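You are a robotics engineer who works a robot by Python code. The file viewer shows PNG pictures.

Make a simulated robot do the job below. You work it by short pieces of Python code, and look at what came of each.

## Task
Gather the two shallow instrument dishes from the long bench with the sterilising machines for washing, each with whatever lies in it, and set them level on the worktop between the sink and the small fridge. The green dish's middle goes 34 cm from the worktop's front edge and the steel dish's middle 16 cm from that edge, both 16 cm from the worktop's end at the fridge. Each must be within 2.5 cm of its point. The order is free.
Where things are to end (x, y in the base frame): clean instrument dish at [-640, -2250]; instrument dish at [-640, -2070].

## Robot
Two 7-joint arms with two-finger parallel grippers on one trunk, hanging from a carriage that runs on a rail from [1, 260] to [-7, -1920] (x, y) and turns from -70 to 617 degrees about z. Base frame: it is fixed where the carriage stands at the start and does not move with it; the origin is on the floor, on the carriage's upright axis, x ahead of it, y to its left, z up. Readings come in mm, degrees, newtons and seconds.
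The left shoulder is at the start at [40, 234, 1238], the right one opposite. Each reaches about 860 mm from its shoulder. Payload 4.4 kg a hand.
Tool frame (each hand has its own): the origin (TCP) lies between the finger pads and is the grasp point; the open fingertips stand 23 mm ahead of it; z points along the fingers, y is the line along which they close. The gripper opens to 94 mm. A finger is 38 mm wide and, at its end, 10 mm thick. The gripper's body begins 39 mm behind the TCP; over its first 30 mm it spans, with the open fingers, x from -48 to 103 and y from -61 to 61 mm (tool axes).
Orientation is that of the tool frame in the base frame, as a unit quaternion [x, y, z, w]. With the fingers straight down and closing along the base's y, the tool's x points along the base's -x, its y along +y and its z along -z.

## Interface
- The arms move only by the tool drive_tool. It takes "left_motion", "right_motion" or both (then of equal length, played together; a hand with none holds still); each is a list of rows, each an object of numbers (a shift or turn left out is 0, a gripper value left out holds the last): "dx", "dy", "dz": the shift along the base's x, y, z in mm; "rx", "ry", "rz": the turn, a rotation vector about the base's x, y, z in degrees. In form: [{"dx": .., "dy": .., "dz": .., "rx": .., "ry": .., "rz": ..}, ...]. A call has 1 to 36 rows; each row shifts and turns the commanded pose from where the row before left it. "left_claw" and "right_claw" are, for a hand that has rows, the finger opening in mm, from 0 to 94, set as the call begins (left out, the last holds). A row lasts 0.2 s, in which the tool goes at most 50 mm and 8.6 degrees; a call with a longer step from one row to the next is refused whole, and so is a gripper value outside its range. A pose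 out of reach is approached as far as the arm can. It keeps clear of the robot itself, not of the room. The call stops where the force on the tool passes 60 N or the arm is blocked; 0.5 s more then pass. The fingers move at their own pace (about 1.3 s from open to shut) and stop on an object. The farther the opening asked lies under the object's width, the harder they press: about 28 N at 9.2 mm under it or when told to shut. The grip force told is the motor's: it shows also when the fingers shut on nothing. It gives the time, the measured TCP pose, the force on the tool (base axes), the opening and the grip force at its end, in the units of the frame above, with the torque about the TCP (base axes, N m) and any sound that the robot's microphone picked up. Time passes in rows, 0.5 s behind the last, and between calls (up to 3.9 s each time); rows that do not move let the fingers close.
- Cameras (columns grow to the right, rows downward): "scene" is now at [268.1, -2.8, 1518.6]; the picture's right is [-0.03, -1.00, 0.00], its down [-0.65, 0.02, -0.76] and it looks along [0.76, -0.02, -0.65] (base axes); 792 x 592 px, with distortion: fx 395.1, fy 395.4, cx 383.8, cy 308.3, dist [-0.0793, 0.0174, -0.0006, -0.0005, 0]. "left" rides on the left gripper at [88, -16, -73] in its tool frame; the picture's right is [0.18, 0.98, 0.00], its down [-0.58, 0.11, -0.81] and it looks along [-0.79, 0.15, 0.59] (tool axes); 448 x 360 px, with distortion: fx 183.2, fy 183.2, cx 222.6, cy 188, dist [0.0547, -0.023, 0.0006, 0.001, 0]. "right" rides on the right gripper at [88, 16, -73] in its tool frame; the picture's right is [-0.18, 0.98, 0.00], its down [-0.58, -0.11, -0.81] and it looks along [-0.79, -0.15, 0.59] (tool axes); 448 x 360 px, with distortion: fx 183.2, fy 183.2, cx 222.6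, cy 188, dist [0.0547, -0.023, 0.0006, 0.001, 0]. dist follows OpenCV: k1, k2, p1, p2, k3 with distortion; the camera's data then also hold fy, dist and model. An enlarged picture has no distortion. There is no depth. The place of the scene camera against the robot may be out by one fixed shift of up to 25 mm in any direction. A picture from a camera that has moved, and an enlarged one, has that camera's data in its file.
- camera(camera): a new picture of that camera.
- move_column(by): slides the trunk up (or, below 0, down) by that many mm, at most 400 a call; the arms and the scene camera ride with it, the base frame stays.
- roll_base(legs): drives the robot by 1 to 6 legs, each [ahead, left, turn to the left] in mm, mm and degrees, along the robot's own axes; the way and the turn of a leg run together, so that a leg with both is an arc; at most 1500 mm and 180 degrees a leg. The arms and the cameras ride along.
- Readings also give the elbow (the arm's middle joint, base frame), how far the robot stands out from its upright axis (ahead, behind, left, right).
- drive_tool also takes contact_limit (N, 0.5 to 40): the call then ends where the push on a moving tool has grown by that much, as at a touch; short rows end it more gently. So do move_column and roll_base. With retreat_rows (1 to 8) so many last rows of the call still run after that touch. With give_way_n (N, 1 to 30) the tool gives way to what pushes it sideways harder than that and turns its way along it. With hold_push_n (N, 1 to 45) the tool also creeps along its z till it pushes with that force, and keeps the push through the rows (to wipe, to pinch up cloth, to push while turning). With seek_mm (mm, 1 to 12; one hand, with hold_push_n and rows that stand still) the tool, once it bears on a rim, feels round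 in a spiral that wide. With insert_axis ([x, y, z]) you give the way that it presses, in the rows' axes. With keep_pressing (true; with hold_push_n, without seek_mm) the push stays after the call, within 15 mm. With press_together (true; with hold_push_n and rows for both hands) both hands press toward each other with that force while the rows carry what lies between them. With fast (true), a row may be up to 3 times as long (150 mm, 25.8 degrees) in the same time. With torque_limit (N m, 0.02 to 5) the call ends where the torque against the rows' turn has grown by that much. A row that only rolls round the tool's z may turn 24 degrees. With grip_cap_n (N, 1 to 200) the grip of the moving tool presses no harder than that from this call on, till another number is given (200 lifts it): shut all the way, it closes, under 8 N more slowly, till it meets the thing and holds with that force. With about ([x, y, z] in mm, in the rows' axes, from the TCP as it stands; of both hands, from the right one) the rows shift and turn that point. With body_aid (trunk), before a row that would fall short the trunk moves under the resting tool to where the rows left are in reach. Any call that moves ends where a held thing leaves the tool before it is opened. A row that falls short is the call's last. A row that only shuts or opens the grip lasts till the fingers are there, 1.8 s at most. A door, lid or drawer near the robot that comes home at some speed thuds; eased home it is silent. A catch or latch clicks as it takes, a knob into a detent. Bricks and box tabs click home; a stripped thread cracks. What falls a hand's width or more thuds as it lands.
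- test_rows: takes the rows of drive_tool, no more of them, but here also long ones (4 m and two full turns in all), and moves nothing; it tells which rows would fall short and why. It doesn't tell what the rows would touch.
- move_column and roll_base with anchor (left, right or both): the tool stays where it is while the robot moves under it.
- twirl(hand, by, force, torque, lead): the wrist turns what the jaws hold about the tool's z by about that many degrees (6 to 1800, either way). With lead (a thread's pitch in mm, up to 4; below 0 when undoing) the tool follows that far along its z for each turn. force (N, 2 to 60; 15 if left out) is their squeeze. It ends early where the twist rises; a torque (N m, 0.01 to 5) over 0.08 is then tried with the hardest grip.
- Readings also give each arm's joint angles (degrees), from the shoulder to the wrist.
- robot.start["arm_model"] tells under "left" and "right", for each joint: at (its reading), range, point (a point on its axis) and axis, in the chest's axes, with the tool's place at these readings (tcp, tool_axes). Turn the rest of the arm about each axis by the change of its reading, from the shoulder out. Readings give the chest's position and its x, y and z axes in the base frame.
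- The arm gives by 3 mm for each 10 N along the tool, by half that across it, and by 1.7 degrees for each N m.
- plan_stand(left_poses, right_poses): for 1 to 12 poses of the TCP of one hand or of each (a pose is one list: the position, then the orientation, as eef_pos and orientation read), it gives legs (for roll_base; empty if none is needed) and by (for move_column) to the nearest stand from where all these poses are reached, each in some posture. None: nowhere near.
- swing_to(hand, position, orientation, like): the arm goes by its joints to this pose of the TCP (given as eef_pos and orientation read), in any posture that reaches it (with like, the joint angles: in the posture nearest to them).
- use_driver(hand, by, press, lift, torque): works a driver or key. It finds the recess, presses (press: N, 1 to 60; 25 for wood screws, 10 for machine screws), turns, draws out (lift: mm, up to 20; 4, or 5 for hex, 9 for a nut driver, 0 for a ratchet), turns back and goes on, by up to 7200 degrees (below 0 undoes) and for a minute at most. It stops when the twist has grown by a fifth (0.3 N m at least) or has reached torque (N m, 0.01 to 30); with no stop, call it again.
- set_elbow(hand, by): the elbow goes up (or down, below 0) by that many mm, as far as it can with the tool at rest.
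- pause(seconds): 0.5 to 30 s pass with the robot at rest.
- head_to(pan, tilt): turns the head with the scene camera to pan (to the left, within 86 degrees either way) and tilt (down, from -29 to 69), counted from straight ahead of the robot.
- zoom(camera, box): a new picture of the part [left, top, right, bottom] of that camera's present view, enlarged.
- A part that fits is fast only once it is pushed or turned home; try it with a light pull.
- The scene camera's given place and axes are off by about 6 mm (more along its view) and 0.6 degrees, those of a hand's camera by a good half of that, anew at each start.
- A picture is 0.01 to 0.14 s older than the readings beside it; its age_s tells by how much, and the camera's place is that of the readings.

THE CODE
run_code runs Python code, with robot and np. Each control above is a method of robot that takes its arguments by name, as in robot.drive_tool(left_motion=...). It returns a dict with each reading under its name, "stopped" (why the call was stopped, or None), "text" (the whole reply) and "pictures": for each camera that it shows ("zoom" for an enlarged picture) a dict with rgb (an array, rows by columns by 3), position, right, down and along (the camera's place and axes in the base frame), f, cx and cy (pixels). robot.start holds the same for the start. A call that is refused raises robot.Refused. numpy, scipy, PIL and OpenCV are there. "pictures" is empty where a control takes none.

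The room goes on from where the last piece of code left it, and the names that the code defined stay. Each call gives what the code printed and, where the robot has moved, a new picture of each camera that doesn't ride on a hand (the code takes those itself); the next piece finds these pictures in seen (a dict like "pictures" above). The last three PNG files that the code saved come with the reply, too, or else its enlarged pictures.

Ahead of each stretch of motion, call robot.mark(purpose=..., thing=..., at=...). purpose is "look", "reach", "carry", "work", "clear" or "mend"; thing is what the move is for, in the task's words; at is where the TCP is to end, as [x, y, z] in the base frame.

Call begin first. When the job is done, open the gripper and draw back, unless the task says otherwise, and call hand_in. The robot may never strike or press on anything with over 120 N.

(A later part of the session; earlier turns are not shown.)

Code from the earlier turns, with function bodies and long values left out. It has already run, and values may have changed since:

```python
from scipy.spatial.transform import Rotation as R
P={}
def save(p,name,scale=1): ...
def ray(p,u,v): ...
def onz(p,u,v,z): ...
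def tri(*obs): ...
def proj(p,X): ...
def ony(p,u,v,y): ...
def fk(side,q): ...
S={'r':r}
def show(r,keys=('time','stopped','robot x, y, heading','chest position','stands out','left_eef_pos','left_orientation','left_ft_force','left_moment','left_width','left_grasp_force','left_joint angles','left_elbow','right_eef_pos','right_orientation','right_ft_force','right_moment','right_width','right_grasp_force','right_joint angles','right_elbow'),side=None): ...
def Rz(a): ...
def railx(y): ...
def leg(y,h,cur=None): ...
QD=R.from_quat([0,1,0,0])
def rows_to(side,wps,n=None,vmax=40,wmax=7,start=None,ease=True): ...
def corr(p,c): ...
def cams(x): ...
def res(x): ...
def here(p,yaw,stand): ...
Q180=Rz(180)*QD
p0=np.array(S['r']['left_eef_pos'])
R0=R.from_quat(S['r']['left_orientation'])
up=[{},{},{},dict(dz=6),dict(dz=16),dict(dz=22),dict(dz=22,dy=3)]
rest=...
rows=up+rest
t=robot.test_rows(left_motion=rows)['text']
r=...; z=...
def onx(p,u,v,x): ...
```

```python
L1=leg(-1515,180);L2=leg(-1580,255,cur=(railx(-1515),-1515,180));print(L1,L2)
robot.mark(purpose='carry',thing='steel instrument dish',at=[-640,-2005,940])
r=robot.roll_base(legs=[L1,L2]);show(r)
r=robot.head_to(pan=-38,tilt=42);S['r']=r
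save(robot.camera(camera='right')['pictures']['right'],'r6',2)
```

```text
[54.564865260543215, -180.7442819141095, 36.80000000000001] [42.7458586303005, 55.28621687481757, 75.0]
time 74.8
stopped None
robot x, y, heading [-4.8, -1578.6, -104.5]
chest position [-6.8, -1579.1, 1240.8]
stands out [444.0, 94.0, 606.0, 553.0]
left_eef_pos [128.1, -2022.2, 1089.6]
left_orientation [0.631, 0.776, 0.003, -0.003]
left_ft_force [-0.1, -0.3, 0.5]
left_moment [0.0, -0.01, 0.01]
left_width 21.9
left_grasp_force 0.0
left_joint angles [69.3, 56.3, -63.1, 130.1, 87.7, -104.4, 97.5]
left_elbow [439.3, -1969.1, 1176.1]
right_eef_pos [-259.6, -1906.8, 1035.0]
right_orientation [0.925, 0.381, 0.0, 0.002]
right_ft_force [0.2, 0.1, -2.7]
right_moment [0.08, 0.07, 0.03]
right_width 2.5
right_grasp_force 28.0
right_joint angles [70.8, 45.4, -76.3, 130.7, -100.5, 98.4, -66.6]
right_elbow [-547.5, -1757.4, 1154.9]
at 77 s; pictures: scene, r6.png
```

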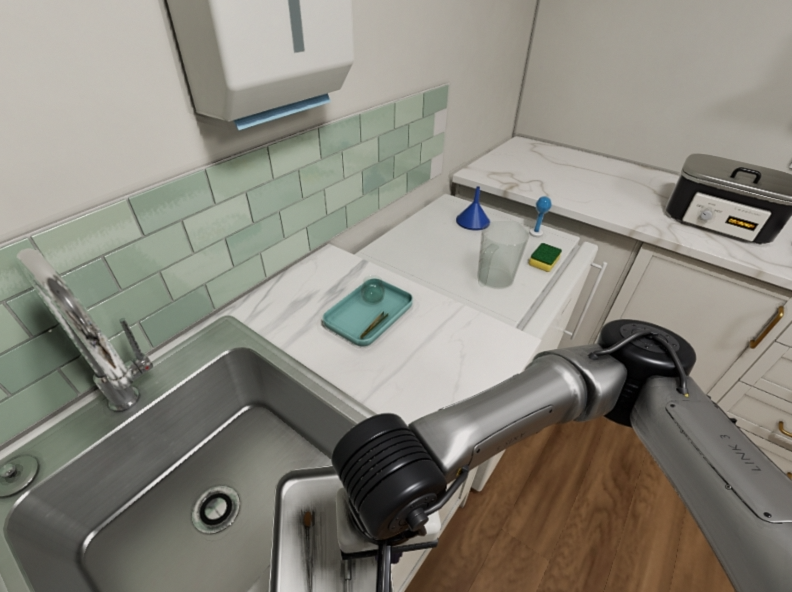

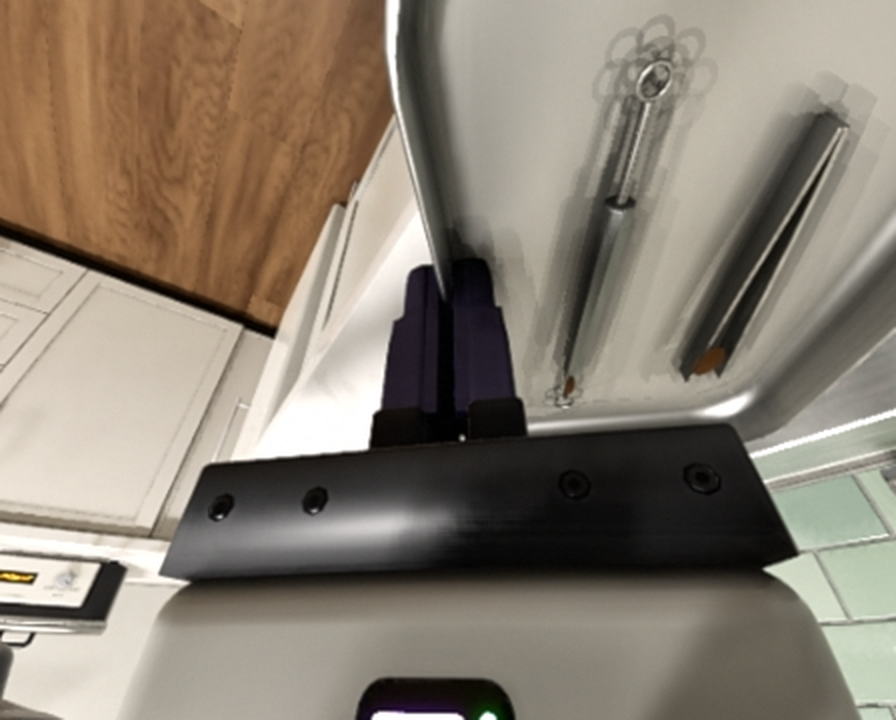

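```python
rows=rows_to('right',[([-470,-1978,1015],Rz(196)*QD),([-639.5,-2004.5,962],Q180)],vmax=32)
t=robot.test_rows(right_motion=rows+[dict(dz=-30)])['text'];print(len(rows),t)
if 'every row' in t:
    robot.mark(purpose='carry',thing='steel instrument dish',at=[-640,-2005,939])
    r=robot.drive_tool(right_motion=rows,right_claw=0);show(r,side='right')
    e=np.array([-639.5,-2004.5])-np.array(r['right_eef_pos'][:2])
    if r['stopped'] is None and r['right_grasp_force']>20 and np.linalg.norm(e)<6:
        rows=[dict(dx=float(e[0]/4),dy=float(e[1]/4),dz=-4.2)]*4+[dict(dz=-2)]*9
        r=robot.drive_tool(right_motion=rows,right_claw=0,contact_limit=2.5);show(r,side='right')
    save(robot.camera(camera='right')['pictures']['right'],'r7',2)
    z=robot.zoom(camera='scene',box=[310,255,550,435]);save(z['pictures']['zoom'],'z18',1.5)
```

```text
15 every row is in reach
time 80.3
stopped None
robot x, y, heading [-4.8, -1578.7, -104.5]
chest position [-6.6, -1579.1, 1240.8]
stands out [626.0, 94.0, 606.0, 609.0]
right_eef_pos [-640.7, -2006.5, 961.7]
right_orientation [1.0, 0.003, -0.001, 0.0]
right_ft_force [-0.9, 1.0, -2.1]
right_moment [0.05, 0.0, 0.0]
right_width 2.5
right_grasp_force 27.9
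right_joint angles [66.2, 57.8, -70.7, 70.2, -101.3, 84.7, -94.3]
right_elbow [-586.4, -1684.1, 1159.9]
* right joints allow a turn about the tool's z of [270.0, -70.0]
time 82.7
stopped stopped in row 10 (right hand): the force on the tool changed by as much as was asked; the commanded pose now lies on the row's line, as far along as the tool got
robot x, y, heading [-4.8, -1578.7, -104.5]
chest position [-6.7, -1579.1, 1240.8]
stands out [624.0, 94.0, 606.0, 607.0]
right_eef_pos [-640.2, -2003.6, 939.5]
right_orientation [1.0, 0.003, -0.001, 0.002]
right_ft_force [0.5, -0.4, 0.8]
right_moment [0.04, 0.02, -0.01]
right_width 2.5
right_grasp_force 27.6
right_joint angles [64.2, 57.4, -71.1, 69.5, -101.8, 82.1, -94.4]
right_elbow [-586.1, -1682.5, 1151.0]
* right joints allow a turn about the tool's z of [270.0, -70.0]
* stopped in row 10 (right hand) the force on the tool changed by as much as was asked; the commanded pose now lies on the row's line, as far along as the tool got
at 83 s; pictures: scene, r7.png, z18.png
```

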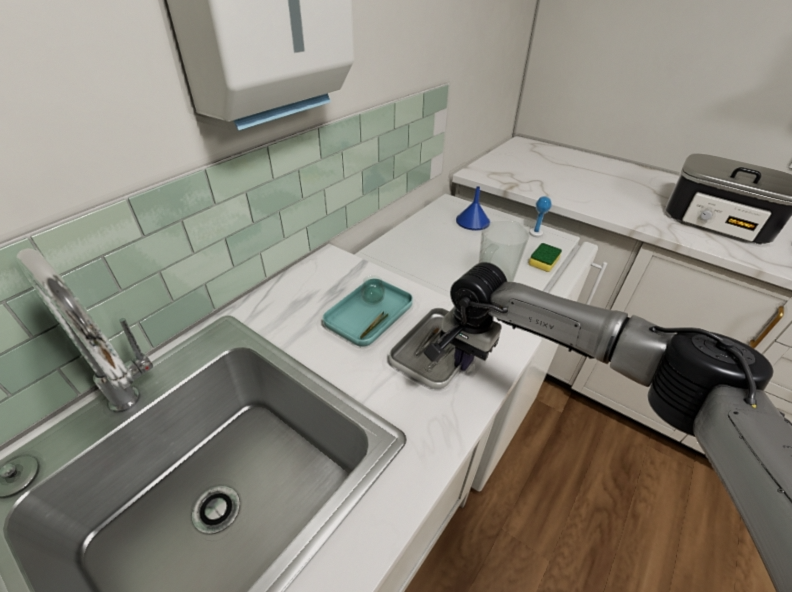

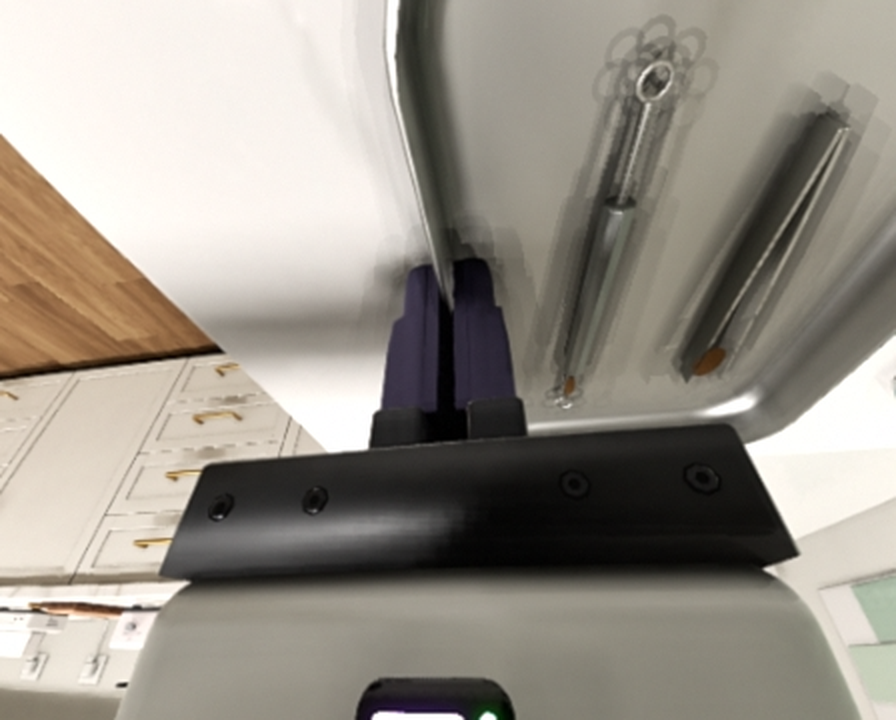

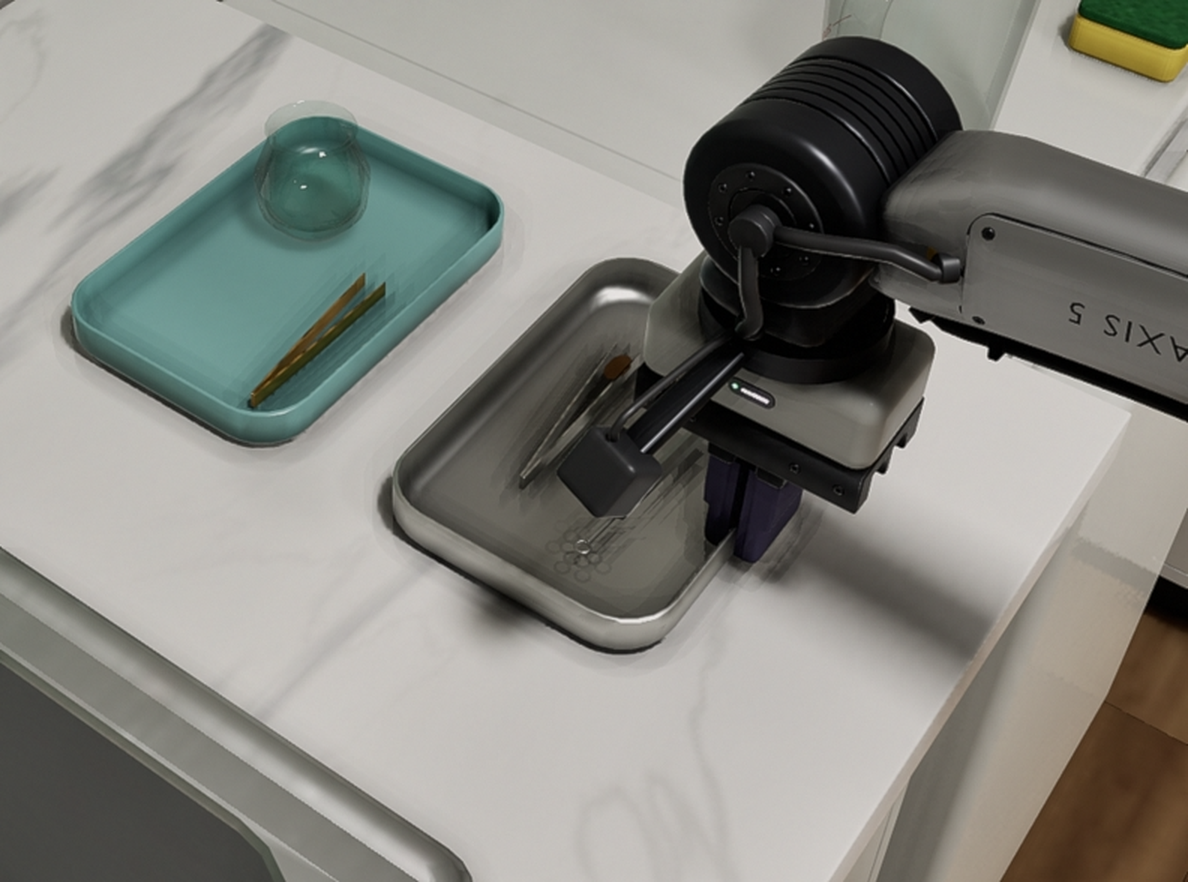

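```python
q=P['z18']
fe=[onz(q,u/1.5,v/1.5,909) for u,v in [(1130,413),(960,678),(838,875)]];ee=[onz(q,u/1.5,v/1.5,909) for u,v in [(230,8),(680,208),(1130,413)]]
rim=[onz(q,u/1.5,v/1.5,934) for u,v in [(420,438),(570,283),(690,585),(425,513),(570,603)]]
print(fe,ee,rim)
cy=(np.mean([rim[0][1],rim[1][1]])+rim[2][1])/2;cx=np.mean([rim[3][0],rim[4][0]])-93
d1=np.mean([p[1] for p in fe])-cy;d2=cx-np.mean([p[0] for p in ee]);print(d1,d2)
if abs(d1-160)<10 and abs(d2-160)<10:
    robot.mark(purpose='clear',thing='steel instrument dish',at=[-560,-1790,1085])
    r=robot.drive_tool(right_motion=[{},{},{},dict(dz=6),dict(dz=16),dict(dz=22),dict(dz=20,dy=4)],right_claw=22);S['r']=r;print(r['stopped'],r['right_width'],r['right_ft_force'])
    rows=rows_to('right',[([-615,-1920,1055],Q180),([-560,-1790,1085],Q180)],vmax=42)
    t=robot.test_rows(right_motion=rows)['text'];print(t)
    if 'every row' in t and r['stopped'] is None:
        r=robot.drive_tool(right_motion=rows,left_motion=[{}]*len(rows),right_claw=94,left_claw=94);show(r)
    z=robot.zoom(camera='scene',box=[310,255,550,435]);save(z['pictures']['zoom'],'z19',1.5)
```

```text
[array([ -793. , -1878.7,   909. ]), array([ -616.6, -1879.6,   909. ]), array([ -512.4, -1878.9,   909. ])] [array([ -792.1, -2396. ,   909. ]), array([ -794.3, -2106.7,   909. ]), array([ -793. , -1878.7,   909. ])] [array([ -573.1, -2105.7,   934. ]), array([ -691.2, -2107.3,   934. ]), array([ -574. , -1977.5,   934. ]), array([ -541.4, -2080.2,   934. ]), array([ -538.7, -2009.7,   934. ])]
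162.91164652753764 160.09520975816906
None 22.3 [-0.6, -0.4, 0.5]
every row is in reach
time 87.1
stopped None
robot x, y, heading [-4.8, -1578.7, -104.5]
chest position [-6.6, -1579.0, 1240.8]
stands out [444.0, 94.0, 606.0, 679.0]
left_eef_pos [127.5, -2023.0, 1090.6]
left_orientation [0.63, 0.776, 0.002, -0.003]
left_ft_force [0.0, 0.3, 0.2]
left_moment [-0.02, 0.01, 0.01]
left_width 94.0
left_grasp_force 0.0
left_joint angles [69.3, 56.3, -63.0, 130.0, 87.7, -104.4, 97.4]
left_elbow [440.6, -1966.4, 1172.7]
right_eef_pos [-558.3, -1790.6, 1086.2]
right_orientation [1.0, 0.001, 0.004, -0.001]
right_ft_force [0.1, -0.1, -0.5]
right_moment [0.02, 0.03, -0.01]
right_width 94.2
right_grasp_force 0.0
right_joint angles [64.6, 94.5, -65.0, 122.8, -88.1, 88.9, -76.1]
right_elbow [-605.8, -1467.9, 1253.7]
* left joints allow a turn about the tool's z of [270.0, -70.0]
* right joints allow a turn about the tool's z of [240.0, -90.0]
at 87 s; pictures: scene, z19.png
```

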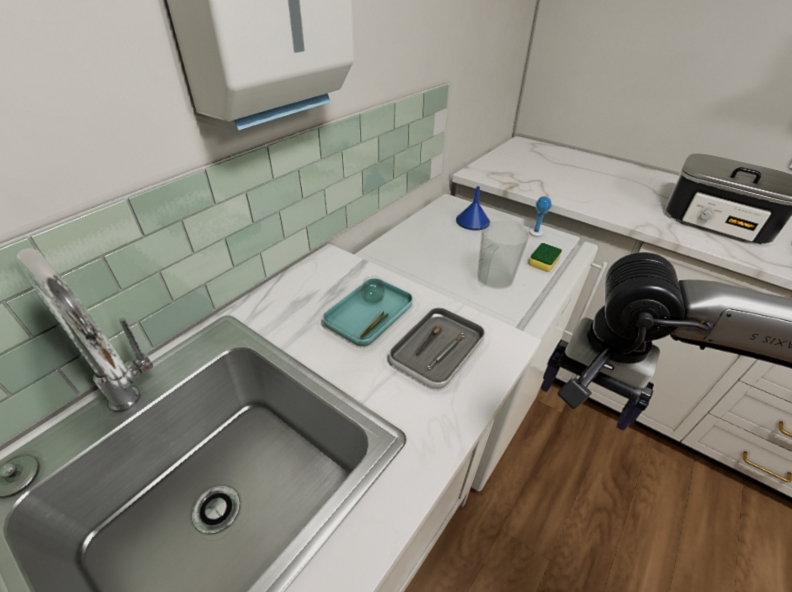

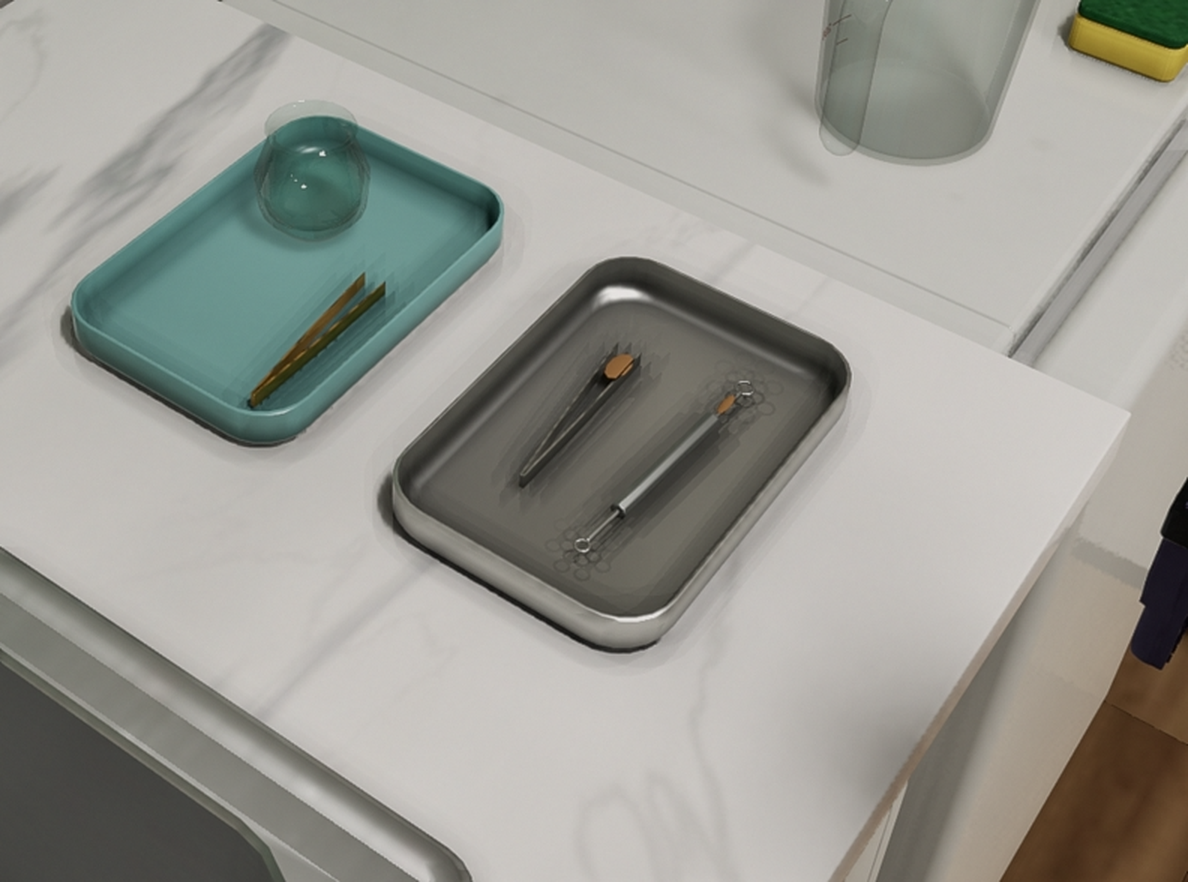

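```python
q=P['z19']
F=np.mean([onz(q,u/1.5,v/1.5,909)[1] for u,v in [(1130,413),(960,678),(838,875)]]);E=np.mean([onz(q,u/1.5,v/1.5,909)[0] for u,v in [(230,8),(680,208),(1130,413)]])
for n,long_,short in [('green',[(110,260),(250,152),(330,385),(485,238)],[(100,338),(220,405),(360,126),(470,178)]),('steel',[(420,438),(570,283),(690,585),(835,405)],[(425,513),(570,603),(680,273),(815,335)])]:
    cy=np.mean([onz(q,u/1.5,v/1.5,934)[1] for u,v in long_]);cx=np.mean([onz(q,u/1.5,v/1.5,934)[0] for u,v in short])
    print(n,'from front',round(F-cy),'from end',round(cx-E))
```

```text
green from front 340 from end 162
steel from front 163 from end 159
at 87 s; pictures: none, as the robot has not moved
```

Request:
hand_in()

```text
Handed in.
```

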